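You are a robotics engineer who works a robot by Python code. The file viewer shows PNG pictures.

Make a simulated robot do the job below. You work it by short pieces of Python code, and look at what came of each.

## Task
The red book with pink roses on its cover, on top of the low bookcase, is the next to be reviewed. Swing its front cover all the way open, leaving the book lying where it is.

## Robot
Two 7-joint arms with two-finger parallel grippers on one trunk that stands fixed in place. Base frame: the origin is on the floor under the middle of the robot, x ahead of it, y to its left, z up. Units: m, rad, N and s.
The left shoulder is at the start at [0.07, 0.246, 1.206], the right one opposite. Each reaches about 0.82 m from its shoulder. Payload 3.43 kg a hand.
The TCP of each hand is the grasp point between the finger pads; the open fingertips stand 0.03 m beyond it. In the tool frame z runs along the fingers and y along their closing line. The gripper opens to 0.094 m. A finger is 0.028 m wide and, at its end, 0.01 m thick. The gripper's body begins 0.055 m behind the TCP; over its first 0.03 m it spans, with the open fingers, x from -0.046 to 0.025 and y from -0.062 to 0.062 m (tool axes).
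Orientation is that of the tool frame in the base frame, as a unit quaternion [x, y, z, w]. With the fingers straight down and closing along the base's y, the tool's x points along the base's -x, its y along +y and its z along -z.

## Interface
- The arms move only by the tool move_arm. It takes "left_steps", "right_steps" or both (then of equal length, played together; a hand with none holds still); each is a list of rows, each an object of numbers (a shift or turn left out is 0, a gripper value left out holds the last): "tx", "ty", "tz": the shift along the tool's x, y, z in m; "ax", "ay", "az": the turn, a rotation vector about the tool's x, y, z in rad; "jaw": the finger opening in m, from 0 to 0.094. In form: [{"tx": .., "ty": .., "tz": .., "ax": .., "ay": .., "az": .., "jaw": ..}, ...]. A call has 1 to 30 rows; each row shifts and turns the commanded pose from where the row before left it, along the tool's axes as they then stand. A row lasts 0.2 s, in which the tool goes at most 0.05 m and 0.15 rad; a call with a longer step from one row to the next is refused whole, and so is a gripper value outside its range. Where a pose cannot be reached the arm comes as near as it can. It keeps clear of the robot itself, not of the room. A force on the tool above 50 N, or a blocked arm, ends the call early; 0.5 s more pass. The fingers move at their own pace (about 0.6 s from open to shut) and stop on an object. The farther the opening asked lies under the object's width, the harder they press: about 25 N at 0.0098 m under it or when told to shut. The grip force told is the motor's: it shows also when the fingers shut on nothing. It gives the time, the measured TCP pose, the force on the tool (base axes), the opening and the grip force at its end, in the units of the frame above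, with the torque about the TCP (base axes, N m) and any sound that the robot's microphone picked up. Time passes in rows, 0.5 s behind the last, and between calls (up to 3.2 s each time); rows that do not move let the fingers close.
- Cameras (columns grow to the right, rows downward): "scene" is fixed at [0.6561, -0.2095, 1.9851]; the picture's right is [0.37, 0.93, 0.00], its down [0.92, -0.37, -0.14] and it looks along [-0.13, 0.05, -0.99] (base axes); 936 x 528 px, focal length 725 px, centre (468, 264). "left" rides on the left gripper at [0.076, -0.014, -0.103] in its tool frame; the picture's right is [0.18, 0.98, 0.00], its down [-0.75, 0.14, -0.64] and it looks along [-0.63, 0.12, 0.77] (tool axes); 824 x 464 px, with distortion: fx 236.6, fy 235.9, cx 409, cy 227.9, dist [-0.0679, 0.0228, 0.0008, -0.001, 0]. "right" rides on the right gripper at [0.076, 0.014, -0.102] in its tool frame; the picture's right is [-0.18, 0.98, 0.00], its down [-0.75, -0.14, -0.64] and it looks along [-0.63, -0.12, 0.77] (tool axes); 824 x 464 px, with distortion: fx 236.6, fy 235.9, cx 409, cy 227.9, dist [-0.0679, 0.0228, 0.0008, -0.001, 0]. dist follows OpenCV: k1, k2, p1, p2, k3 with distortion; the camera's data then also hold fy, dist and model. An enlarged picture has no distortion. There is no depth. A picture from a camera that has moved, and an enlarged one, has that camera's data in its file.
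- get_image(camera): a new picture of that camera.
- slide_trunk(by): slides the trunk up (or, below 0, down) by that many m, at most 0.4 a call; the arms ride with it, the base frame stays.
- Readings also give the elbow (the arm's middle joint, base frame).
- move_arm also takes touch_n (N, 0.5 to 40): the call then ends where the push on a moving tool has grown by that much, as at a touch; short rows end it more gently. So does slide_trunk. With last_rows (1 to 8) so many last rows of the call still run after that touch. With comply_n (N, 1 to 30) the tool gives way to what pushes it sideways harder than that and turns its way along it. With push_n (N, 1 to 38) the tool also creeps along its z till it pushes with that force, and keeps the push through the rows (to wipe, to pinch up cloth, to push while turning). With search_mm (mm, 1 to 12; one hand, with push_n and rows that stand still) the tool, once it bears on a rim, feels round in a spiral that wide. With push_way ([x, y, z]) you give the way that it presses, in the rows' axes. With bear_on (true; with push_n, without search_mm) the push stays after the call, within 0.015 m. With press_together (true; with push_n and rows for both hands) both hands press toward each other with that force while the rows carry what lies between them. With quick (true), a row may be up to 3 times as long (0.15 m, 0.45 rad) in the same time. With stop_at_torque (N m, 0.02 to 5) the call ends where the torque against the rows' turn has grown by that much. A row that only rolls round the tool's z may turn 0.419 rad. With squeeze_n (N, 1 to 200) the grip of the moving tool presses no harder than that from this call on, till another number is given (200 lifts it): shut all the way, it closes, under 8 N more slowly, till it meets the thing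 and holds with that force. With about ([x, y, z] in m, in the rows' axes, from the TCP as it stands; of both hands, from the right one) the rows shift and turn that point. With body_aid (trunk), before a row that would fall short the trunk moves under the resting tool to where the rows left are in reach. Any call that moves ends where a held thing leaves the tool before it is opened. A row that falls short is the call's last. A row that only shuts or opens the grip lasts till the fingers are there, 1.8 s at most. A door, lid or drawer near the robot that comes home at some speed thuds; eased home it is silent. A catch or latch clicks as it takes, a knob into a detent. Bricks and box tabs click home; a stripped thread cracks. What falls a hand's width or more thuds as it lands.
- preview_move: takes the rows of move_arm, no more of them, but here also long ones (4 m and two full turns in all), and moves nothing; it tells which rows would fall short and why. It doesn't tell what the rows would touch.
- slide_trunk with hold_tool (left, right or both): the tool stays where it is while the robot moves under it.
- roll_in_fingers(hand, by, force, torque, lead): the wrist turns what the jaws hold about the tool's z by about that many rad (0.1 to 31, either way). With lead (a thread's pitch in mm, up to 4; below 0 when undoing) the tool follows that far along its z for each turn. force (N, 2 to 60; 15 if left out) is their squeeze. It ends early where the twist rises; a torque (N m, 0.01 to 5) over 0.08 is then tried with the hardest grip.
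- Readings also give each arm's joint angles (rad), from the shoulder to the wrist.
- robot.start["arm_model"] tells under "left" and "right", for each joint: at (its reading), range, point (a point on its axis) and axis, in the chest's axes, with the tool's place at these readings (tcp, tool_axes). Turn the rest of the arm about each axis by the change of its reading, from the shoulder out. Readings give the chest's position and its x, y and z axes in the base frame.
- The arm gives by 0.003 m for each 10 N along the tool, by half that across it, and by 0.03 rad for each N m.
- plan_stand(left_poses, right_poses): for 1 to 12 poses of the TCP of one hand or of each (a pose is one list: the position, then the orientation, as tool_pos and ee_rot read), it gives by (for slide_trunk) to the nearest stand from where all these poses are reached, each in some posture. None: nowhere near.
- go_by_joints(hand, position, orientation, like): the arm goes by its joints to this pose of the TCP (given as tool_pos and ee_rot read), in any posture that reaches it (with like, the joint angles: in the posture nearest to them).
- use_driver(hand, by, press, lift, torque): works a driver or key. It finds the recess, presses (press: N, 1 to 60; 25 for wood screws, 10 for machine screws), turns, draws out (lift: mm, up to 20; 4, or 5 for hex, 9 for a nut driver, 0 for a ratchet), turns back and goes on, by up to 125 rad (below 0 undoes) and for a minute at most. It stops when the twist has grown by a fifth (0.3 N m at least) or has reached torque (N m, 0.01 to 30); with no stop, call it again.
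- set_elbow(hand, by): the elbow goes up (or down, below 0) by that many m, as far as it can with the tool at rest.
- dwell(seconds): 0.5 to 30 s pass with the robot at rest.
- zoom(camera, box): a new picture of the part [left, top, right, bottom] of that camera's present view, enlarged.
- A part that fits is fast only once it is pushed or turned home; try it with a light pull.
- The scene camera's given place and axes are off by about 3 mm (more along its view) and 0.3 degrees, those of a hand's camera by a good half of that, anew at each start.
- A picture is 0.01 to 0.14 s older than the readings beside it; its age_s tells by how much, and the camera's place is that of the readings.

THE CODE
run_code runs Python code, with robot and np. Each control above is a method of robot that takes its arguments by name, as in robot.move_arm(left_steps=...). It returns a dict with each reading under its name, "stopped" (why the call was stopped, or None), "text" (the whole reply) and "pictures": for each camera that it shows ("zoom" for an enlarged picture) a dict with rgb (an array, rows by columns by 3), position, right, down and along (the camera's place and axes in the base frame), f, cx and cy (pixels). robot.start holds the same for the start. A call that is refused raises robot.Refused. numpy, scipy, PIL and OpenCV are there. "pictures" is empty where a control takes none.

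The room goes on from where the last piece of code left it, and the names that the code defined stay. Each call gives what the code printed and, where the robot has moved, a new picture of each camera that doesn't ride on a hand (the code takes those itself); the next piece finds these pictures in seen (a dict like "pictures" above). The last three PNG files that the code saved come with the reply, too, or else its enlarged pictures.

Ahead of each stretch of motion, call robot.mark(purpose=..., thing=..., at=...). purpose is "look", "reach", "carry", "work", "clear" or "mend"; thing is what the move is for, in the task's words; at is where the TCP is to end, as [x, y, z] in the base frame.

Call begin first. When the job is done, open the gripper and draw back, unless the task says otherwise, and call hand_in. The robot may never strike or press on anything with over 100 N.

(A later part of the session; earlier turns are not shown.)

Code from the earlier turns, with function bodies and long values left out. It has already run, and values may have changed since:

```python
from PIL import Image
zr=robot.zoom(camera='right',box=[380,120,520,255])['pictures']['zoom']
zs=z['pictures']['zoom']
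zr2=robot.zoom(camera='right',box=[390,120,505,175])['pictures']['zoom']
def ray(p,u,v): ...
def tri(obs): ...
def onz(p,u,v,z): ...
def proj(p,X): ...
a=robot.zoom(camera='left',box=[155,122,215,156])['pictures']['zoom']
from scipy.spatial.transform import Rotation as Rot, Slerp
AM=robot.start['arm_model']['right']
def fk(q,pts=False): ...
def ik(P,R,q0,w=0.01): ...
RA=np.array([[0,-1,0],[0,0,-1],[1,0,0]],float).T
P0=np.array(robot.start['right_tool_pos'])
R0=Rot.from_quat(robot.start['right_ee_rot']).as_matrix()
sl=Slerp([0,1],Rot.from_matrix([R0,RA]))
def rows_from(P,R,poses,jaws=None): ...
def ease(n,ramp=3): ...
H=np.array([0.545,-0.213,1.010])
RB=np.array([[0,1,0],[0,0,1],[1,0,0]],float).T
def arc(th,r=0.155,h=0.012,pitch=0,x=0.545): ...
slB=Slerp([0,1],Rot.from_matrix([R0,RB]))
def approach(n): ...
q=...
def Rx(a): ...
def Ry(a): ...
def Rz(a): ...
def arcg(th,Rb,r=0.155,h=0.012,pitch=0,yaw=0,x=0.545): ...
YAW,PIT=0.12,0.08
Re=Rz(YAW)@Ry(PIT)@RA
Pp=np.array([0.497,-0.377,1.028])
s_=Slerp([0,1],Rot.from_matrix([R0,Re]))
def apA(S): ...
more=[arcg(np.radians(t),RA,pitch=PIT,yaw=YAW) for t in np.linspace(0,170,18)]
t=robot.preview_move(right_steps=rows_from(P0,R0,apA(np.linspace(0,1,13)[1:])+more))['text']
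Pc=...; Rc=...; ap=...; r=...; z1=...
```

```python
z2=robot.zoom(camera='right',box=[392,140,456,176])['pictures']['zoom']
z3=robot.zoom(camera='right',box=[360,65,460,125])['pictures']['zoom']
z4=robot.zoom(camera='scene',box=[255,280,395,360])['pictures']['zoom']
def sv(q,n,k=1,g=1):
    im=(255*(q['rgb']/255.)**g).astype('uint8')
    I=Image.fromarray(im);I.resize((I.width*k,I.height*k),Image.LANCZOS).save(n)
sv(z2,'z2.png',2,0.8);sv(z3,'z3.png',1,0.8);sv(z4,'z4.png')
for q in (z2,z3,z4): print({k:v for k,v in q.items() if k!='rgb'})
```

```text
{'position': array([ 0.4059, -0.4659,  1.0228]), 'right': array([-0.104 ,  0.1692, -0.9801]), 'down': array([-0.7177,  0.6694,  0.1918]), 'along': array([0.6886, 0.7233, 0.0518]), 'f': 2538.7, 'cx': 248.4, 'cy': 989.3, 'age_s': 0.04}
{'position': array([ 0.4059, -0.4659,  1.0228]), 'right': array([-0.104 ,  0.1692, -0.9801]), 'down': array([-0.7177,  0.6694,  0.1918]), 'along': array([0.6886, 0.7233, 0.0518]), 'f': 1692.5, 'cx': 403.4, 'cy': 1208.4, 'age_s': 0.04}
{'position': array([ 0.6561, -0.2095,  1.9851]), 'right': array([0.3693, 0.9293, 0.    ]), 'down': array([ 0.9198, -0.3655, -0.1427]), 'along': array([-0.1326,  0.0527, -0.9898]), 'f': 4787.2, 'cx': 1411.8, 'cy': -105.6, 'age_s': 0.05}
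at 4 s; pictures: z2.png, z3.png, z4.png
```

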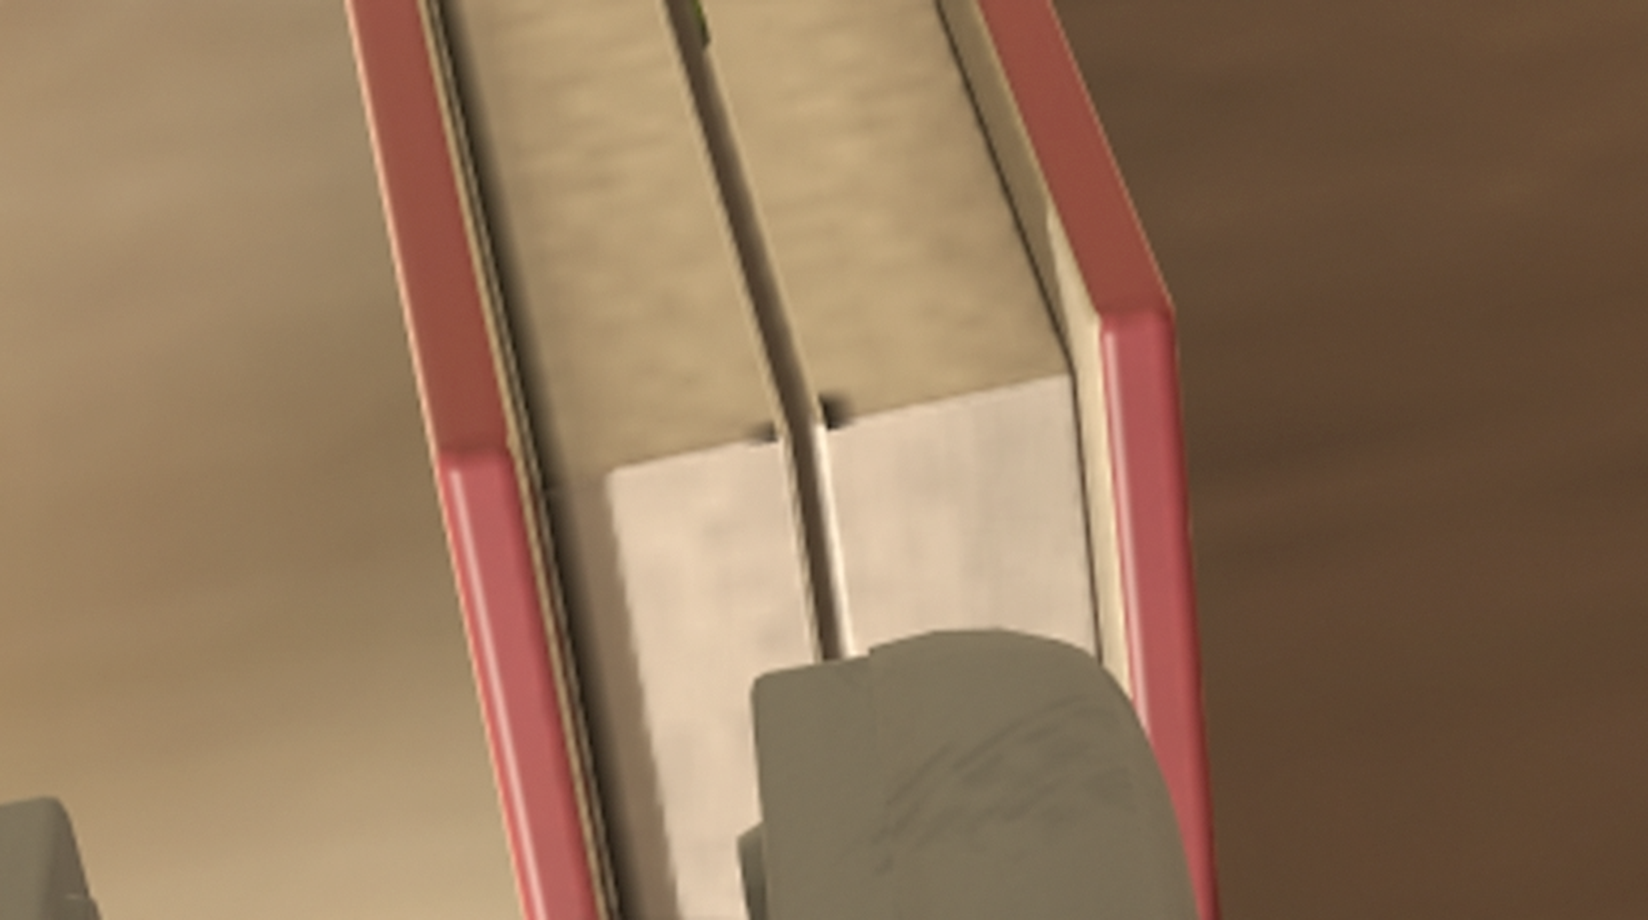

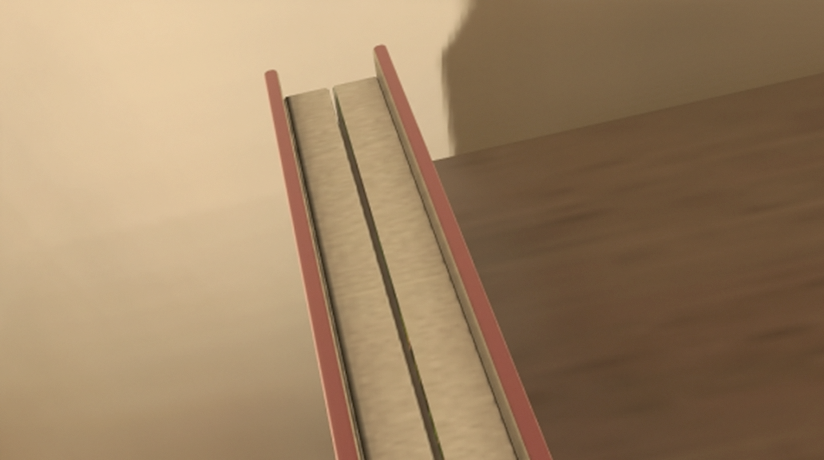

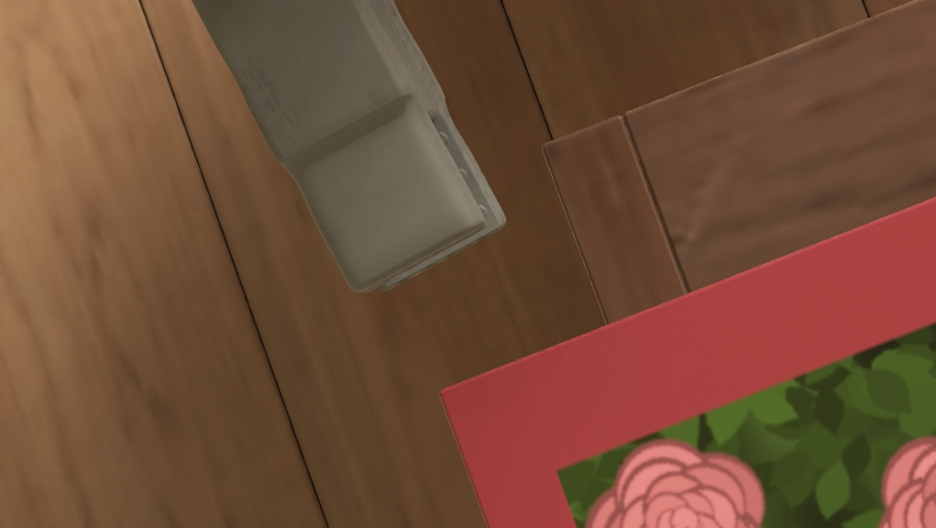

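```python
print('cover corner top',tri([(zr2,77,289),(z2,437/2,455/2)]),tri([(zr2,77,289),(z2,437/2,455/2),(a,122,179)]))
print('back corner top',tri([(zr2,78,260),(z2,1100/2,315/2)]))
print('pages corner bottom',tri([(zr2,94,269),(z2,1068/2,374/2)]))
print('far corner top',tri([(zr,309,424),(z3,265,71)]))
def onplane(p,u,v,ax,val):
    o,d=ray(p,u,v);return o+d*(val-o[ax])/d[ax]
for nm,uv in dict(ct=(437,455),cu=(510,447),pt=(545,488),pm=(800,430),pb=(1068,374),bt=(1100,315),bb=(1174,305)).items():
    print(nm,onplane(z2,uv[0]/2,uv[1]/2,1,-0.383 if nm[0]!='p' else -0.379))
Pm=np.array(r['right_tool_pos']);Rm=Rot.from_quat(r['right_ee_rot']).as_matrix()
print(Pm,Pc,Rot.from_matrix(Rm@Rc.T).as_rotvec())
for x in (0.010,0.012,0.014):
  for zz in (0.028,0.03,0.032):
    print(x,zz,proj(z2,Pm+Rm@np.array([x,0.009,zz]))*2,proj(z1,Pm+Rm@np.array([x,-0.009,zz])))
# scene view, relative
for nm,uv,zz in [('low tip +y',(507,224),1.017),('low tip -y',(384,291),1.017),('up tip +y',(487,228),1.036),('up tip -y',(360,294),1.036),('corner',(440,391),1.0217),('edge',(935,197),1.0217),('case',(542,148),0.9985)]:
    X=onz(z4,*uv,zz);print(nm,X)
for nm,uv in dict(nf=(265,141),ns=(510,46),ff=(394,491),fs=(643,391)).items(): print(nm,onz(zs,*uv,1.0217))
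for nm,uv in dict(nf=(245,124),ns=(558,67),ff=(309,424),fs=(542,394)).items(): print(nm,onz(zr,*uv,1.0217))
print([Pm+Rm@np.array([x,0.009,0.03]) for x in (-0.014,0.014)])
```

```text
cover corner top (array([ 0.5528, -0.3823,  1.024 ]), array([0.0008, 0.0008])) (array([ 0.5547, -0.3816,  1.0238]), array([0.0019, 0.0011, 0.0019]))
back corner top (array([ 0.5533, -0.3824,  1.0026]), array([0.0011, 0.0011]))
pages corner bottom (array([ 0.5563, -0.3787,  1.0033]), array([0.001, 0.001]))
far corner top (array([ 0.7872, -0.3827,  1.024 ]), array([0.0007, 0.0007]))
ct [ 0.5501 -0.383   1.0237]
cu [ 0.5496 -0.383   1.0214]
pt [ 0.5536 -0.379   1.0205]
pm [ 0.5539 -0.379   1.0121]
pb [ 0.5539 -0.379   1.0033]
bt [ 0.5501 -0.383   1.0026]
bb [ 0.5497 -0.383   1.0004]
[ 0.4983 -0.3782  1.0288] [ 0.497 -0.377  1.028] [-0.0034  0.006   0.0043]
0.01 0.028 [727.8645 784.5636] [249.6297 200.862 ]
0.01 0.03 [725.5739 751.6337] [250.4439 194.6281]
0.01 0.032 [723.332  719.4018] [251.2412 188.5244]
0.012 0.028 [716.6609 719.2464] [246.5416 189.0893]
0.012 0.03 [714.471  686.7285] [247.3959 182.9259]
0.012 0.032 [712.3279 654.9059] [248.2322 176.8923]
0.014 0.028 [705.2532 652.7399] [243.3982 177.1054]
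0.014 0.03 [703.168  620.6543] [244.2938 171.0161]
0.014 0.032 [701.1278 589.2609] [245.1704 165.0561]
low tip +y [ 0.5214 -0.3529  1.017 ]
low tip -y [ 0.525  -0.3807  1.017 ]
up tip +y [ 0.5233 -0.3541  1.036 ]
up tip -y [ 0.5263 -0.3819  1.036 ]
corner [ 0.5485 -0.3762  1.0217]
edge [ 0.5488 -0.2702  1.0217]
case [ 0.5068 -0.3435  0.9985]
nf [ 0.5482 -0.376   1.0217]
ns [ 0.5492 -0.2064  1.0217]
ff [ 0.7827 -0.3756  1.0217]
fs [ 0.7839 -0.2081  1.0217]
nf [ 0.5538 -0.3829  1.0217]
ns [ 0.5539 -0.2127  1.0217]
ff [ 0.7898 -0.3837  1.0217]
fs [ 0.7912 -0.2133  1.0217]
[array([ 0.5255, -0.3607,  1.0172]), array([ 0.5289, -0.3885,  1.0173])]
at 4 s; pictures: none, as the robot has not moved
```

```python
off=Pc-Pm   # commanded minus measured
Hm=np.array([0.555,-0.2135,1.012])
def grasp(yaw,tipx=0.5552):
    Rg=Rz(yaw)@RA
    return np.array([tipx,-0.377,1.0228])-0.03*Rg[:,2]+off,Rg
def swing(Pg,Rg,ths,Hh):
    return [(Hh+Rx(-t)@(Pg-Hh),Rx(-t)@Rg) for t in np.radians(ths)]
for yaw in (0,0.04,0.08,0.12,0.16):
    Pg,Rg=grasp(yaw)
    print(yaw,robot.preview_move(right_steps=rows_from(Pc,Rc,swing(Pg,Rg,np.linspace(0,174,30),Hm+off)))['text'][:250])
print(fk(np.array(r['right_joint angles']))[0])
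```

```text
0 every row is in reach
0.04 every row is in reach
0.08 every row is in reach
0.12 every row is in reach
0.16 every row is in reach
[ 0.4976 -0.3791  1.0286]
at 4 s; pictures: scene
```

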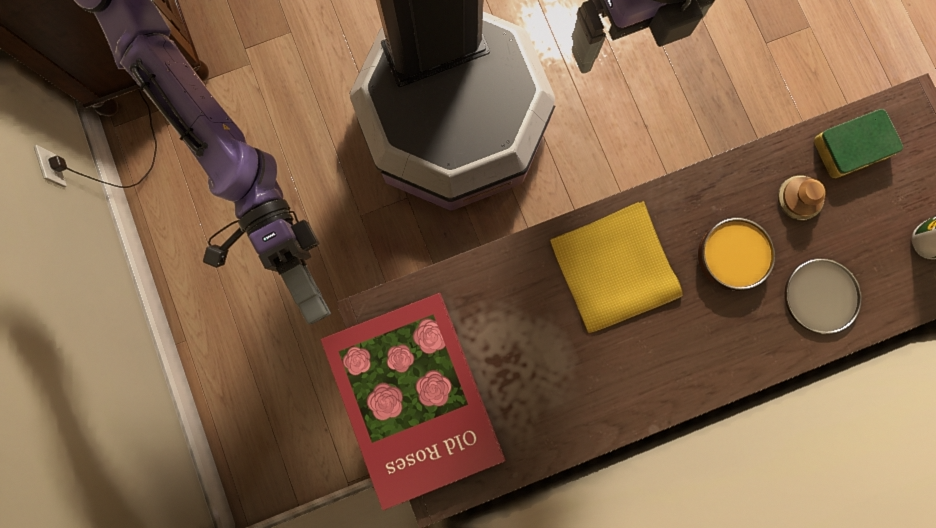

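```python
Rg=Rz(0.03)@RA
Pg=np.array([0.5550,-0.372,1.0228])-0.03*Rg[:,2]+off
def lin(P,R,Pn,Rn,S):
    s_=Slerp([0,1],Rot.from_matrix([R,Rn]));return [(P+(Pn-P)*s,s_(s).as_matrix()) for s in np.clip(S,0,1)]
poses=lin(Pc,Rc,Pg-[0.008,0,0],Rg,[0.2,0.5,0.8,1])+[(Pg-[d,0,0],Rg) for d in (0.0045,0.002,0.0007,0)]
def go(poses,jaws=None,**k):
    global Pc,Rc,r,Pm,Rm
    r=robot.move_arm(right_steps=rows_from(Pc,Rc,poses,jaws),**k)
    Pc,Rc=poses[-1]
    Pm=np.array(r['right_tool_pos']);Rm=Rot.from_quat(r['right_ee_rot']).as_matrix()
    print('\n'.join(l for l in r['text'].split('\n') if not l.startswith(('left','chest axes'))));print('stopped',r['stopped'],'cmd',Pc,'err',Pm-Pc,Rot.from_matrix(Rm@Rc.T).as_rotvec())
robot.mark(purpose='reach',thing='front cover of the red book',at=Pg.tolist())
go(poses,[0.013]*len(poses))
z5=robot.zoom(camera='right',box=[380,155,460,200])['pictures']['zoom']
z6=robot.zoom(camera='scene',box=[255,290,395,370])['pictures']['zoom']
z7=robot.zoom(camera='left',box=[155,115,215,149])['pictures']['zoom']
sv(z5,'z5.png',2,0.8);sv(z6,'z6.png');sv(z7,'z7.png')
```

```text
time_s: 6.2
right_tool_pos: [0.5245, -0.3733, 1.0211]
right_ee_rot: [-0.508, 0.493, -0.49, 0.508]
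right_force: [0.1, 0.5, 0.1]
right_torque: [-0.04, -0.02, -0.03]
right_grip_width: 0.0133
right_finger_force: 0.0
right_joint angles: [2.704, 2.423, 0.201, 2.161, -0.342, 0.291, 2.498]
right_elbow: [0.0051, -0.4399, 1.0022]
right joints allow a turn about the tool's z of: [1.047, -6.283]
trunk travel left (down, up): [-0.786, 0.054]
chest position: [-0.0005, -0.0017, 1.2056]
stopped None cmd [ 0.5237 -0.3717  1.022 ] err [ 0.0008 -0.0016 -0.0009] [0.003 0.003 0.003]
at 6 s; pictures: scene, z5.png, z6.png, z7.png
```

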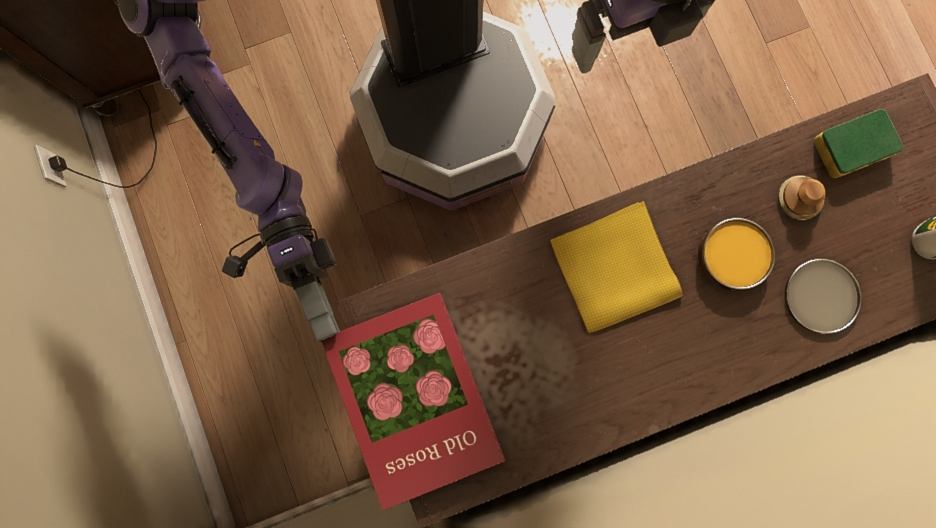

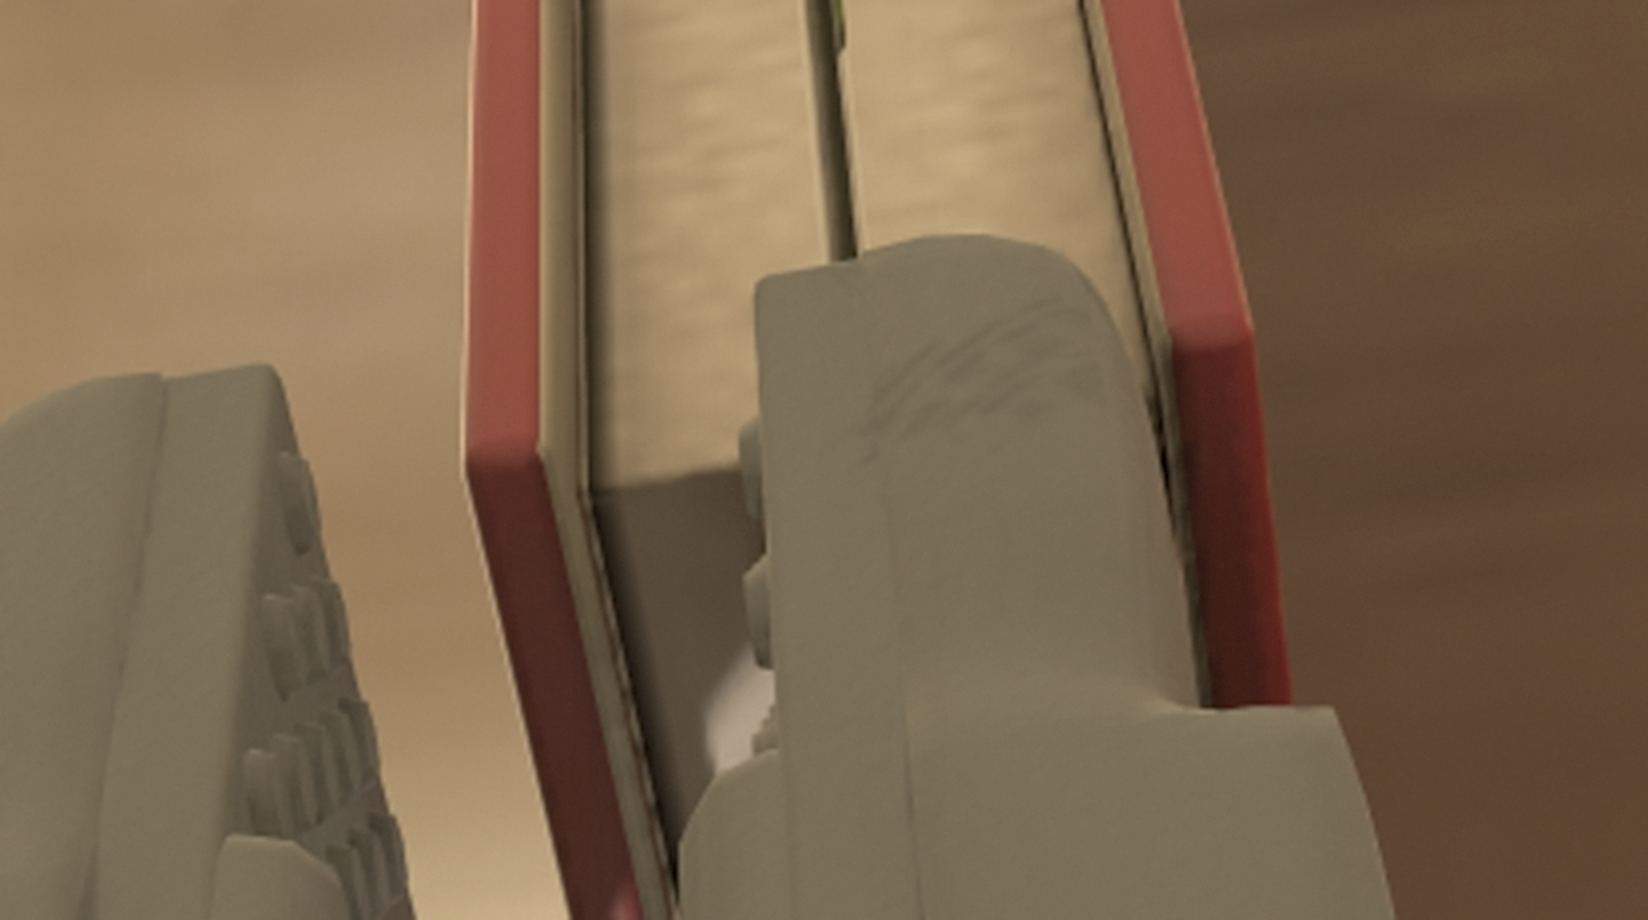

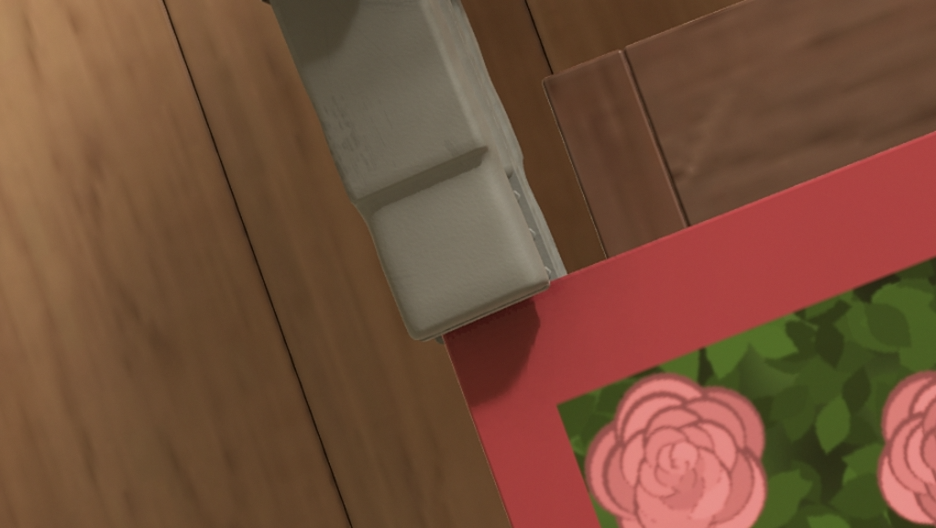

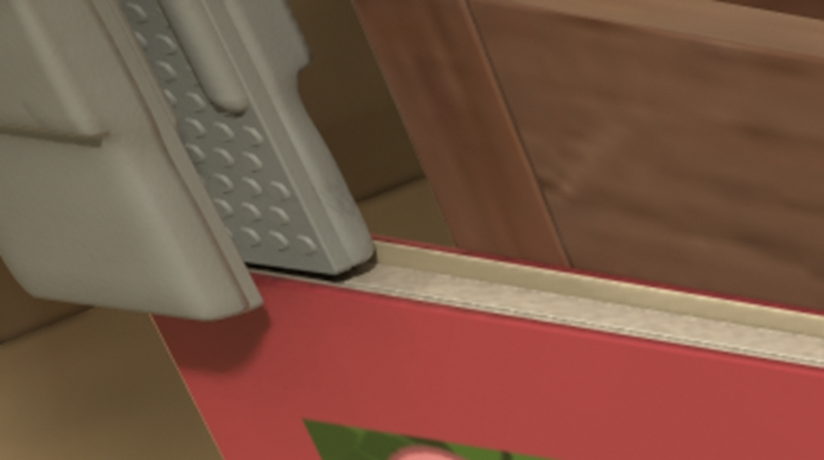

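```python
# left camera: heights in that camera's frame: cover top ~1.0235
for nm,uv,zz in [('low tip edge a',(333,274),1.0140),('low tip edge b',(250,262),1.0140),('split',(420,298),1.012),('split2',(800,359),1.012),('cover top edge',(420,307),1.0237),('cover top edge2',(800,370),1.0237),('pages bottom',(420,272),1.0033),('back top',(420,249),1.0026),('up tip',(262,302),1.0290)]:
    print(nm,onz(z7,*uv,zz))
for nm,uv,zz in [('up tip a',(549,288),1.029),('up tip b',(430,339),1.029),('low tip',(442,344),1.014),('edge',(600,260),1.0237),('edge',(900,145),1.0237),('fore',(470,400),1.0237)]:
    print(nm,onz(z6,*uv,zz))
print(tri([(z2,437/2,455/2),(z5,464/2,462/2),(zr2,77,289)]))
print(tri([(z2,545/2,488/2),(z5,592/2,492/2)]))
for nm,uv,y in [('ct',(464,462),-0.383),('cu',(540,452),-0.383),('pt',(592,492),-0.379),('lowtip',(756,280),-0.3864),('uptip',(275,366),-0.3864)]:
    print(nm,onplane(z5,uv[0]/2,uv[1]/2,1,y))
```

```text
low tip edge a [ 0.5581 -0.3586  1.014 ]
low tip edge b [ 0.5585 -0.3711  1.014 ]
split [ 0.5607 -0.348   1.012 ]
split2 [ 0.5601 -0.2893  1.012 ]
cover top edge [ 0.5565 -0.3383  1.0237]
cover top edge2 [ 0.5562 -0.2811  1.0237]
pages bottom [ 0.5604 -0.3538  1.0033]
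back top [ 0.5566 -0.3528  1.0026]
up tip [ 0.5576 -0.3581  1.029 ]
up tip a [ 0.5505 -0.3523  1.029 ]
up tip b [ 0.5512 -0.3778  1.029 ]
low tip [ 0.5514 -0.3785  1.014 ]
edge [ 0.5484 -0.3417  1.0237]
edge [ 0.5491 -0.2776  1.0237]
fore [ 0.565  -0.3754  1.0237]
(array([ 0.553 , -0.3822,  1.0235]), array([0.0008, 0.0005, 0.0009]))
(array([ 0.5612, -0.375 ,  1.0204]), array([0.0004, 0.0004]))
ct [ 0.5512 -0.383   1.0228]
cu [ 0.551  -0.383   1.0205]
pt [ 0.5552 -0.379   1.0197]
lowtip [ 0.5527 -0.3864  1.0134]
uptip [ 0.5527 -0.3864  1.0278]
at 6 s; pictures: none, as the robot has not moved
```

```python
Pg2=Pc+[0.0021,0,0.0017]
robot.mark(purpose='reach',thing='front cover of the red book',at=Pg2.tolist())
go([((Pc+Pg2)/2,Rg),(Pg2,Rg),(Pg2,Rg),(Pg2,Rg)],[None,None,None,0.0],squeeze_n=18)
z5=robot.zoom(camera='right',box=[380,155,460,200])['pictures']['zoom']
z6=robot.zoom(camera='scene',box=[255,290,395,370])['pictures']['zoom']
z7=robot.zoom(camera='left',box=[155,115,215,149])['pictures']['zoom']
sv(z5,'z5.png',1,0.8);sv(z6,'z6.png');sv(z7,'z7.png')
```

```text
time_s: 7.4
right_tool_pos: [0.5255, -0.3724, 1.0229]
right_ee_rot: [0.509, -0.493, 0.49, -0.507]
right_force: [-1.3, 0.2, -0.4]
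right_mean force: [-0.32, 0.14, -0.06]
right_torque: [-0.17, 0.01, 0.0]
right_grip_width: 0.0023
right_finger_force: 14.8
right_joint angles: [2.709, 2.414, 0.199, 2.161, -0.339, 0.3, 2.494]
right_elbow: [0.0055, -0.4403, 1.0008]
right joints allow a turn about the tool's z of: [1.047, -6.283]
trunk travel left (down, up): [-0.786, 0.054]
chest position: [-0.0002, -0.0019, 1.2056]
stopped None cmd [ 0.5258 -0.3717  1.0237] err [-0.0003 -0.0007 -0.0008] [0.0009 0.005  0.003 ]
at 7 s; pictures: scene, z5.png, z6.png, z7.png
```

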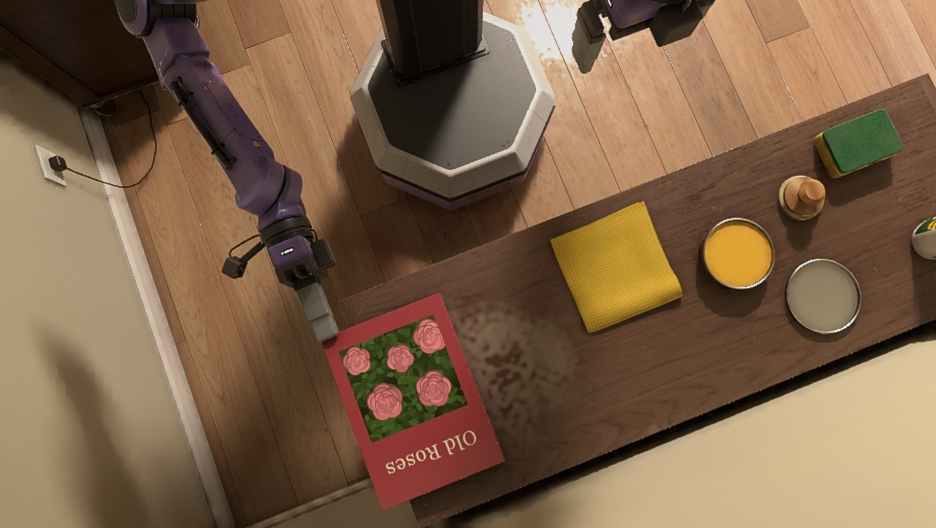

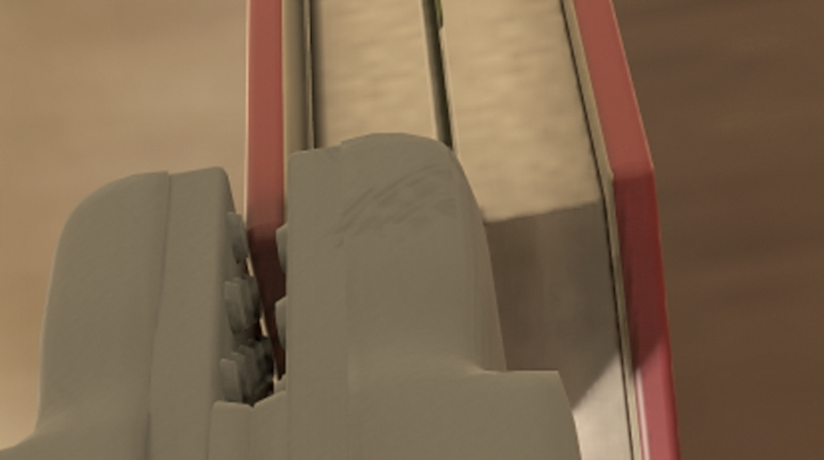

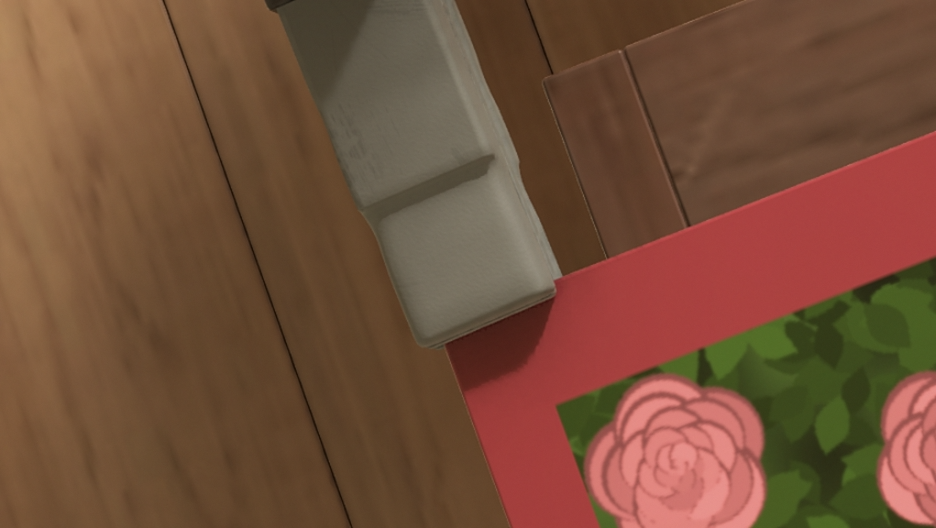

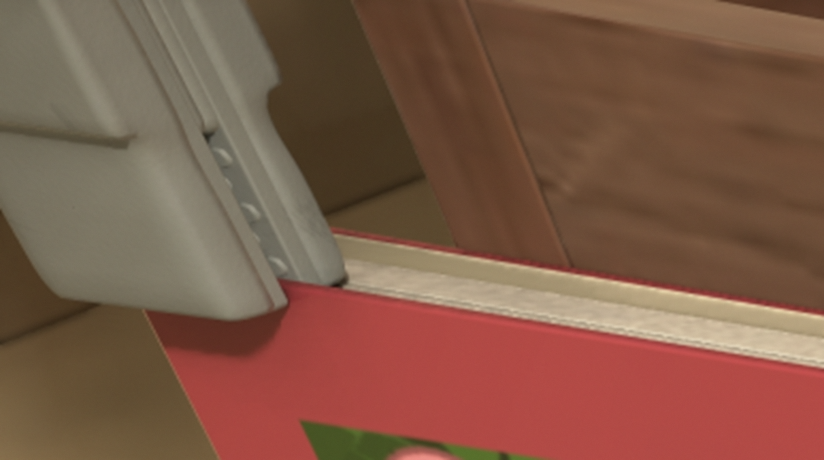

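```python
Hc=np.array([0.555,-0.2125,1.0126])
ths=25*ease(8,2)
poses=swing(Pg2,Rg,ths,Hc)
robot.mark(purpose='work',thing='front cover of the red book',at=poses[-1][0].tolist())
go(poses)
im=robot.get_image(camera='right')['pictures']['right']
z5=robot.zoom(camera='right',box=[380,155,460,200])['pictures']['zoom']
z8=robot.zoom(camera='left',box=[140,110,290,195])['pictures']['zoom']
sv(z5,'z5.png',1,0.8);sv(im,'r.png');sv(z8,'z8.png')
```

```text
time_s: 9.5
right_tool_pos: [0.5264, -0.3527, 1.0896]
right_ee_rot: [0.604, -0.376, 0.588, -0.386]
right_force: [-0.7, -2.8, 0.4]
right_torque: [-0.02, 0.04, -0.05]
right_grip_width: 0.0027
right_finger_force: 15.0
right_joint angles: [2.691, 2.114, 0.23, 2.304, -0.431, 0.585, 2.269]
right_elbow: [0.0346, -0.4973, 1.0637]
right joints allow a turn about the tool's z of: [1.571, -5.934]
trunk travel left (down, up): [-0.786, 0.054]
chest position: [-0.0009, -0.0022, 1.2059]
stopped None cmd [ 0.5258 -0.3521  1.0899] err [ 0.0006 -0.0006 -0.0003] [ 0.0031 -0.0012 -0.0031]
at 10 s; pictures: scene, z5.png, r.png, z8.png
```

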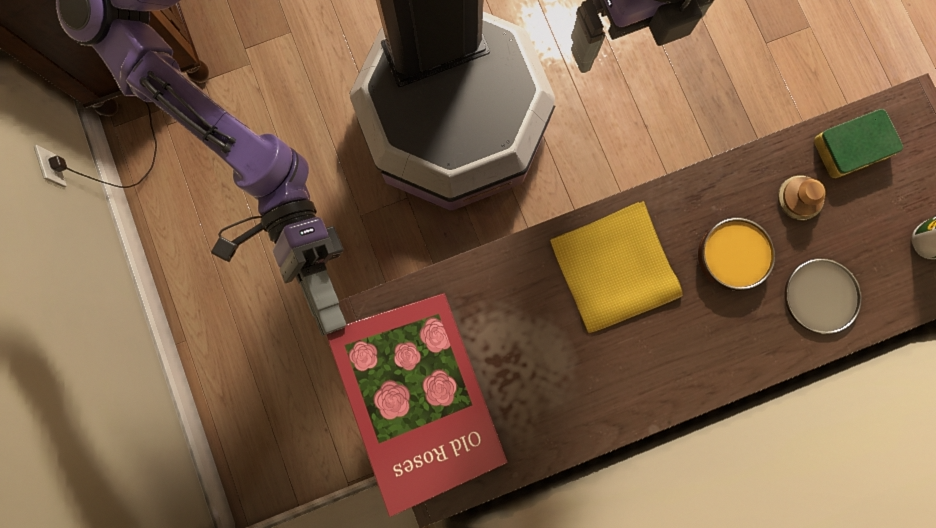

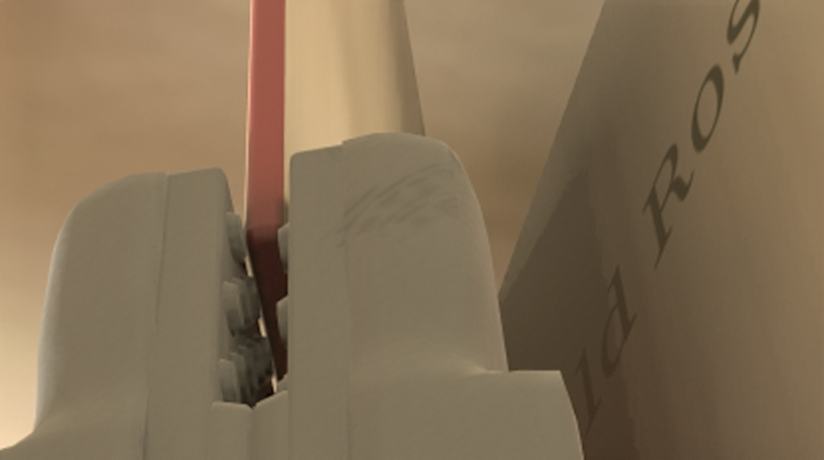

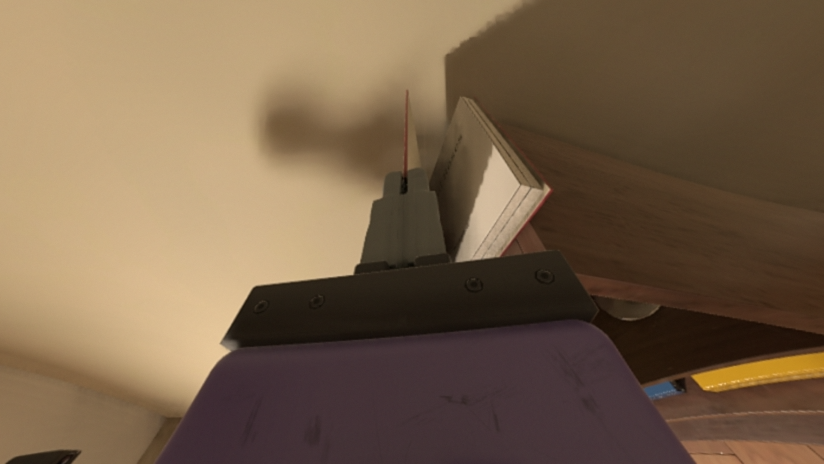

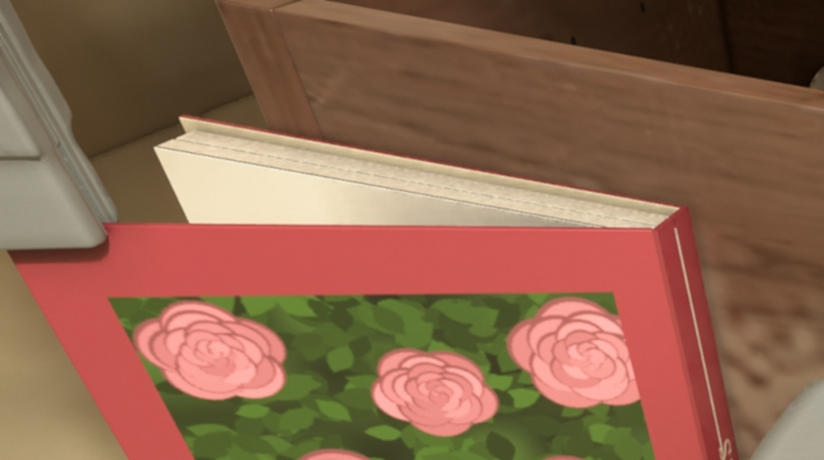

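```python
b2=robot.zoom(camera='left',box=[230,132,290,166])['pictures']['zoom']
zs2=robot.zoom(camera='scene',box=[280,270,560,528])['pictures']['zoom']
z9=robot.zoom(camera='scene',box=[390,270,500,332])['pictures']['zoom']
sv(b2,'b2.png',2);sv(zs2,'zs2.png');sv(z9,'z9.png')
```

```text
at 10 s; pictures: b2.png, zs2.png, z9.png
```

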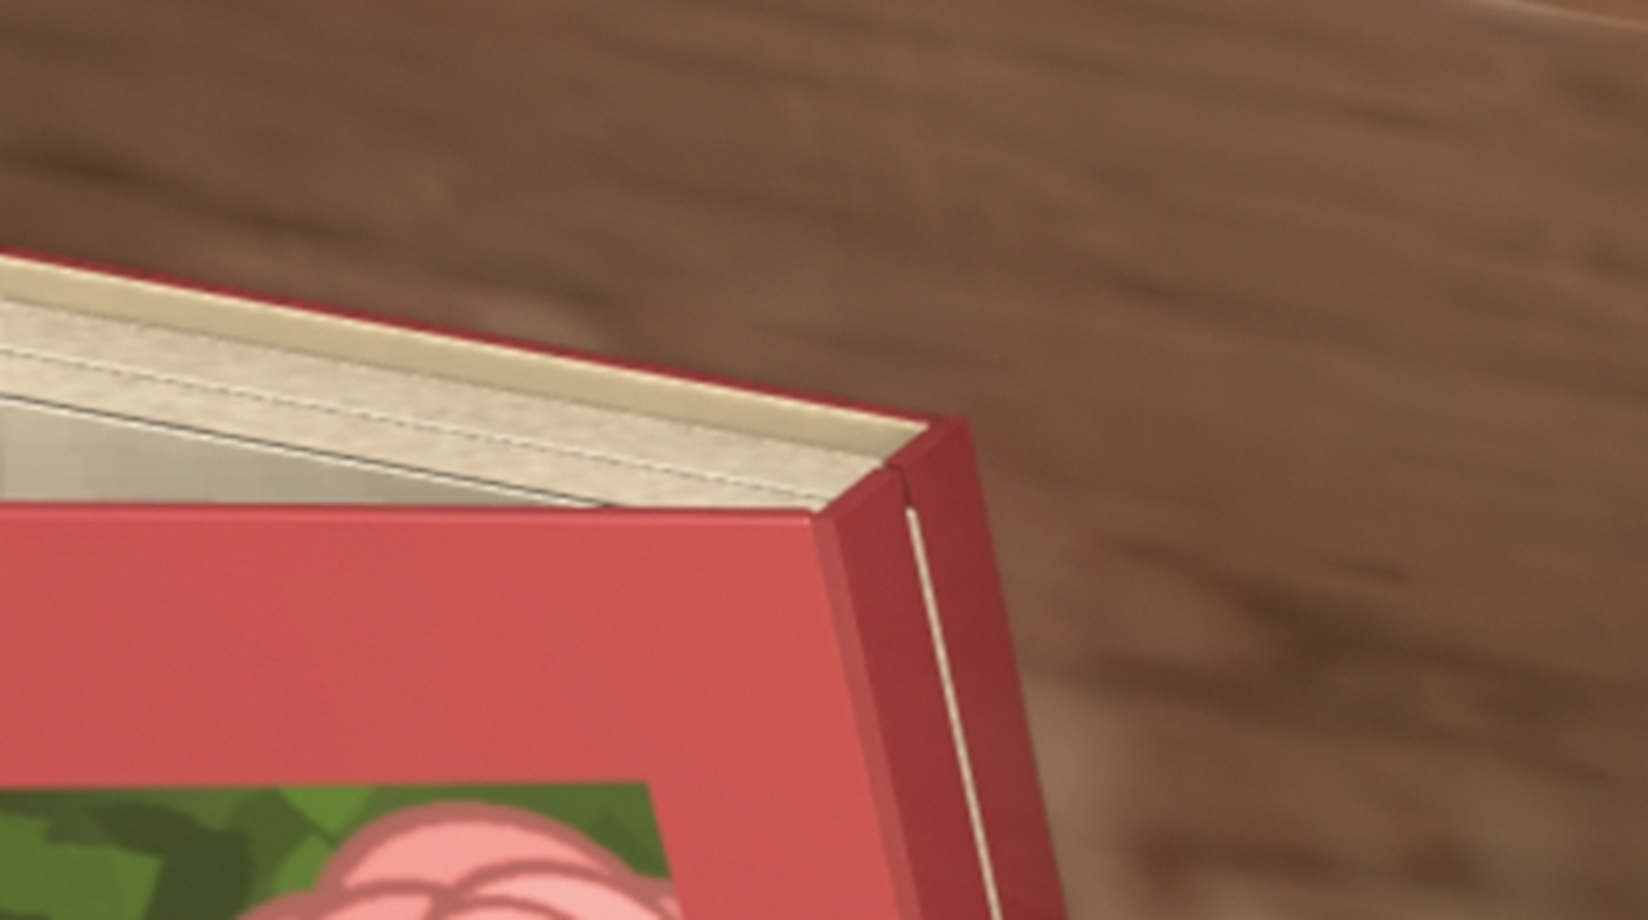

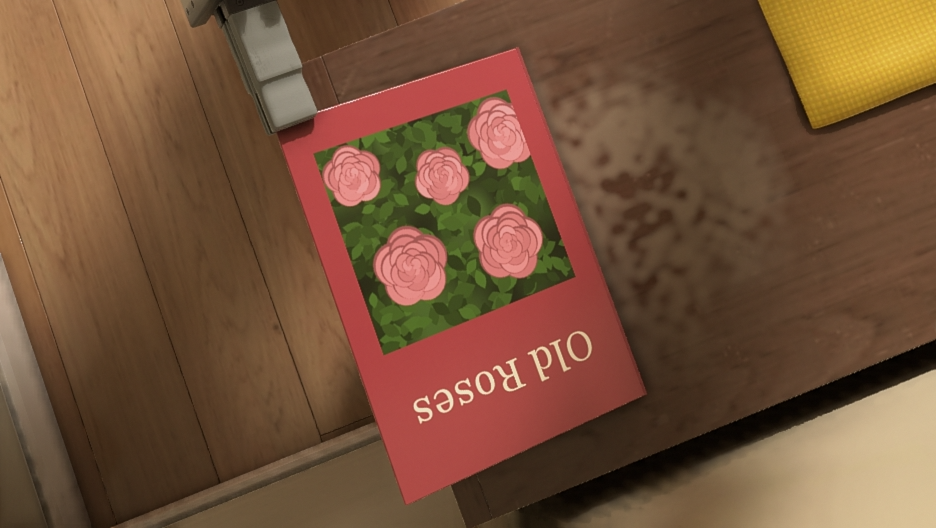

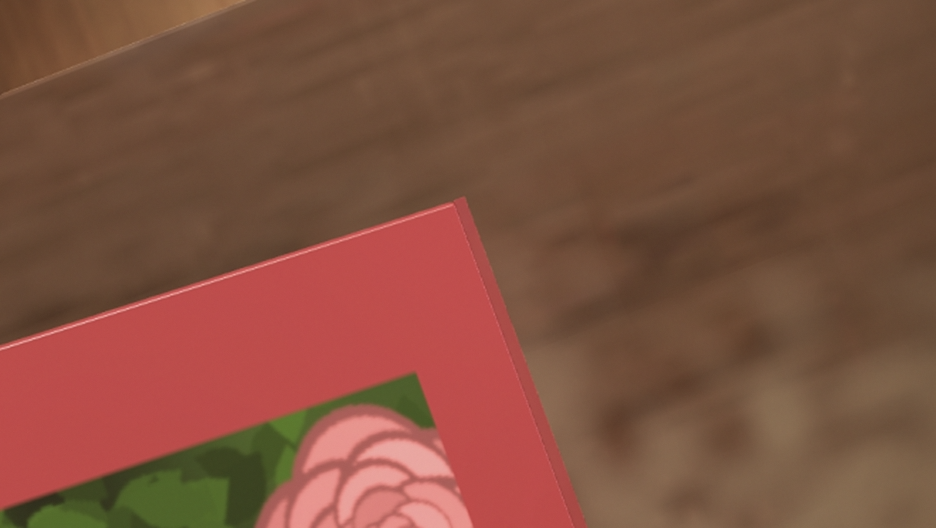

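```python
H2=np.array([0,-0.2104,1.0243])
d=Pc-H2;rad=np.hypot(d[1],d[2]);th0=np.degrees(np.arctan2(d[2],-d[1]));print(rad,th0)
sm=lambda u:(lambda v:v*v*(3-2*v))(np.clip(u,0,1))
G0x=(Pc+0.02*Rc[:,2])[0]
def cage(t):
    Rr=Rx(-np.radians(t));u=sm((t-120)/50)
    jaw=0.008+0.012*u
    R=Ry(0.25*u)@Rr@Rg
    G=H2+Rr@np.array([0,-(rad-0.0006),-(jaw-0.008)/2])
    G[0]=G0x+0.010*sm((t-25)/20)+0.003*sm((t-60)/110)
    return (G-0.02*R[:,2],R),jaw
L=[cage(t) for t in 25+145*ease(26,3)]
poses=[l[0] for l in L];jaws=[l[1] for l in L]
rows=rows_from(Pc,Rc,poses,jaws)
print(max(np.linalg.norm([w['ax'],w['ay'],w['az']]) for w in rows),poses[0][0],poses[-1][0])
t=robot.preview_move(right_steps=rows)['text'];print(t)
if 'every row' in t:
    robot.mark(purpose='work',thing='front cover of the red book',at=poses[-1][0].tolist())
    go(poses,jaws)
    im=robot.get_image(camera='right')['pictures']['right']
    z5=robot.zoom(camera='right',box=[330,110,530,222])['pictures']['zoom']
    z8=robot.zoom(camera='scene',box=[290,200,690,528])['pictures']['zoom']
    sv(z5,'z5.png',1,0.8);sv(im,'r.png');sv(z8,'z8.png')
```

```text
0.15615896795173065 24.856429437102456
0.11965117552217969 [ 0.526  -0.3501  1.0942] [ 0.5395 -0.0577  1.0623]
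every row is in reach
time_s: 15.2
right_tool_pos: [0.5401, -0.0582, 1.0629]
right_ee_rot: [0.612, 0.502, 0.462, 0.401]
right_force: [0.4, -0.3, -0.3]
right_torque: [0.02, -0.02, 0.02]
right_grip_width: 0.0191
right_finger_force: 0.4
right_joint angles: [2.41, -0.093, 0.581, 2.126, 0.215, 1.426, 0.866]
right_elbow: [0.2793, -0.2026, 1.4038]
right joints allow a turn about the tool's z of: [4.189, -0.524]
trunk travel left (down, up): [-0.786, 0.054]
chest position: [-0.0004, -0.0014, 1.2057]
stopped None cmd [ 0.5395 -0.0577  1.0623] err [ 0.0006 -0.0005  0.0006] [ 0.002  -0.0003  0.0021]
at 15 s; pictures: scene, z5.png, r.png, z8.png
```

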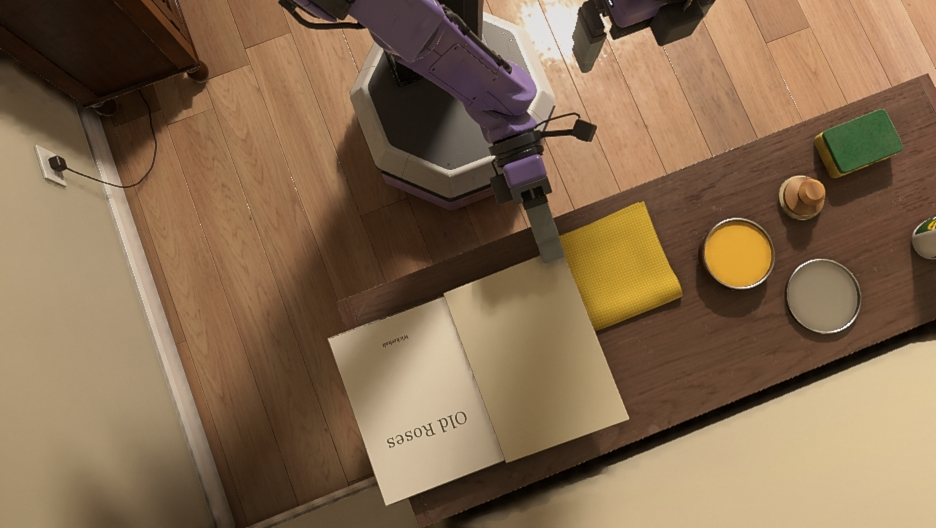

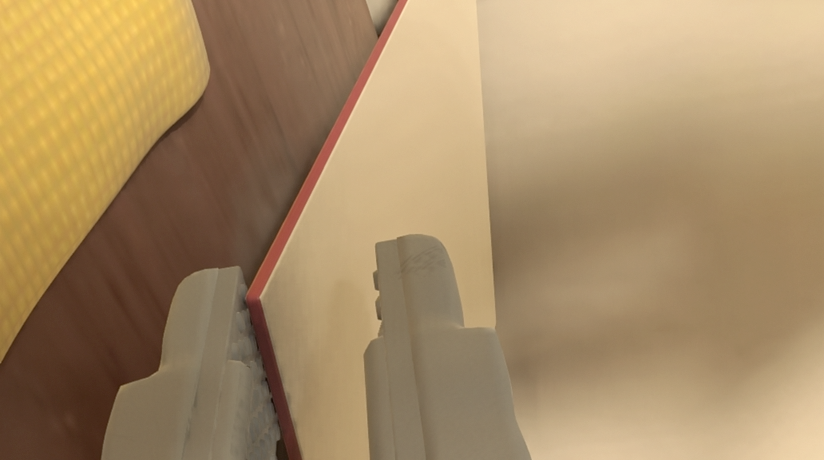

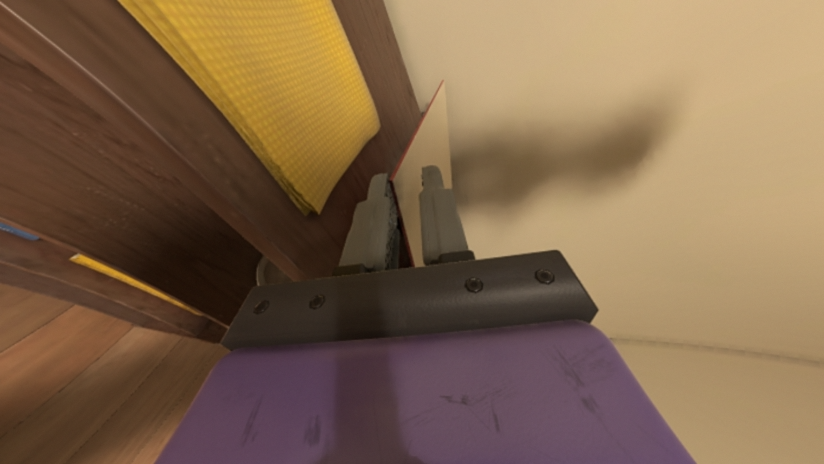

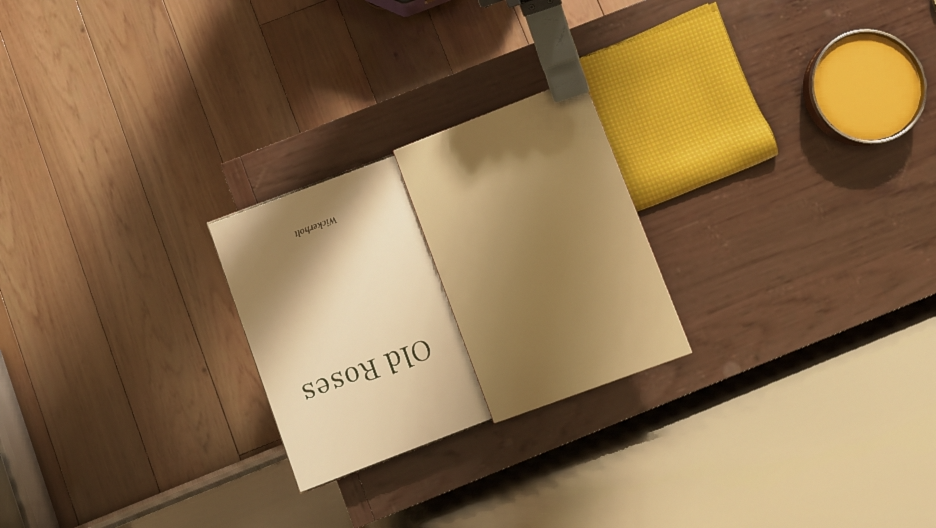

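```python
print(onz(z5,209,80,1.004),onz(z5,0,360,1.002))
T0=Pc+Rc@np.array([0,-0.010,0.03]);print(T0)
Rf=Ry(0.33)@Rx(-np.radians(182))@Rg
T1=np.array([0.5655,-0.066,1.0148])
poses=[(T-R@np.array([0,-0.010,0.03]),R) for T,R in lin(T0,Rc,T1,Rf,ease(7,2))]
t=robot.preview_move(right_steps=rows_from(Pc,Rc,poses))['text'];print(t)
if 'every row' in t:
    robot.mark(purpose='work',thing='front cover of the red book',at=poses[-1][0].tolist())
    go(poses)
    im=robot.get_image(camera='right')['pictures']['right']
    z5=robot.zoom(camera='right',box=[330,110,530,222])['pictures']['zoom']
    z8=robot.zoom(camera='scene',box=[290,200,690,528])['pictures']['zoom']
    sv(z5,'z5.png',1,0.8);sv(im,'r.png');sv(z8,'z8.png')
```

```text
[ 0.6685 -0.046   1.004 ] [ 0.5582 -0.0468  1.002 ]
[ 0.566  -0.0568  1.0452]
every row is in reach
time_s: 16.9
right_tool_pos: [0.5414, -0.066, 1.0345]
right_ee_rot: [0.572, 0.579, 0.396, 0.426]
right_force: [0.4, -0.3, -0.5]
right_torque: [0.01, -0.03, 0.02]
right_grip_width: 0.0191
right_finger_force: 0.0
right_joint angles: [2.382, -0.134, 0.531, 2.103, 0.257, 1.33, 0.733]
right_elbow: [0.2817, -0.1929, 1.3952]
right joints allow a turn about the tool's z of: [4.363, -0.349]
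trunk travel left (down, up): [-0.786, 0.054]
chest position: [-0.0004, -0.0016, 1.2057]
stopped None cmd [ 0.5404 -0.0648  1.0339] err [ 0.001  -0.0012  0.0006] [0.0025 0.001  0.0004]
at 17 s; pictures: scene, z5.png, r.png, z8.png
```

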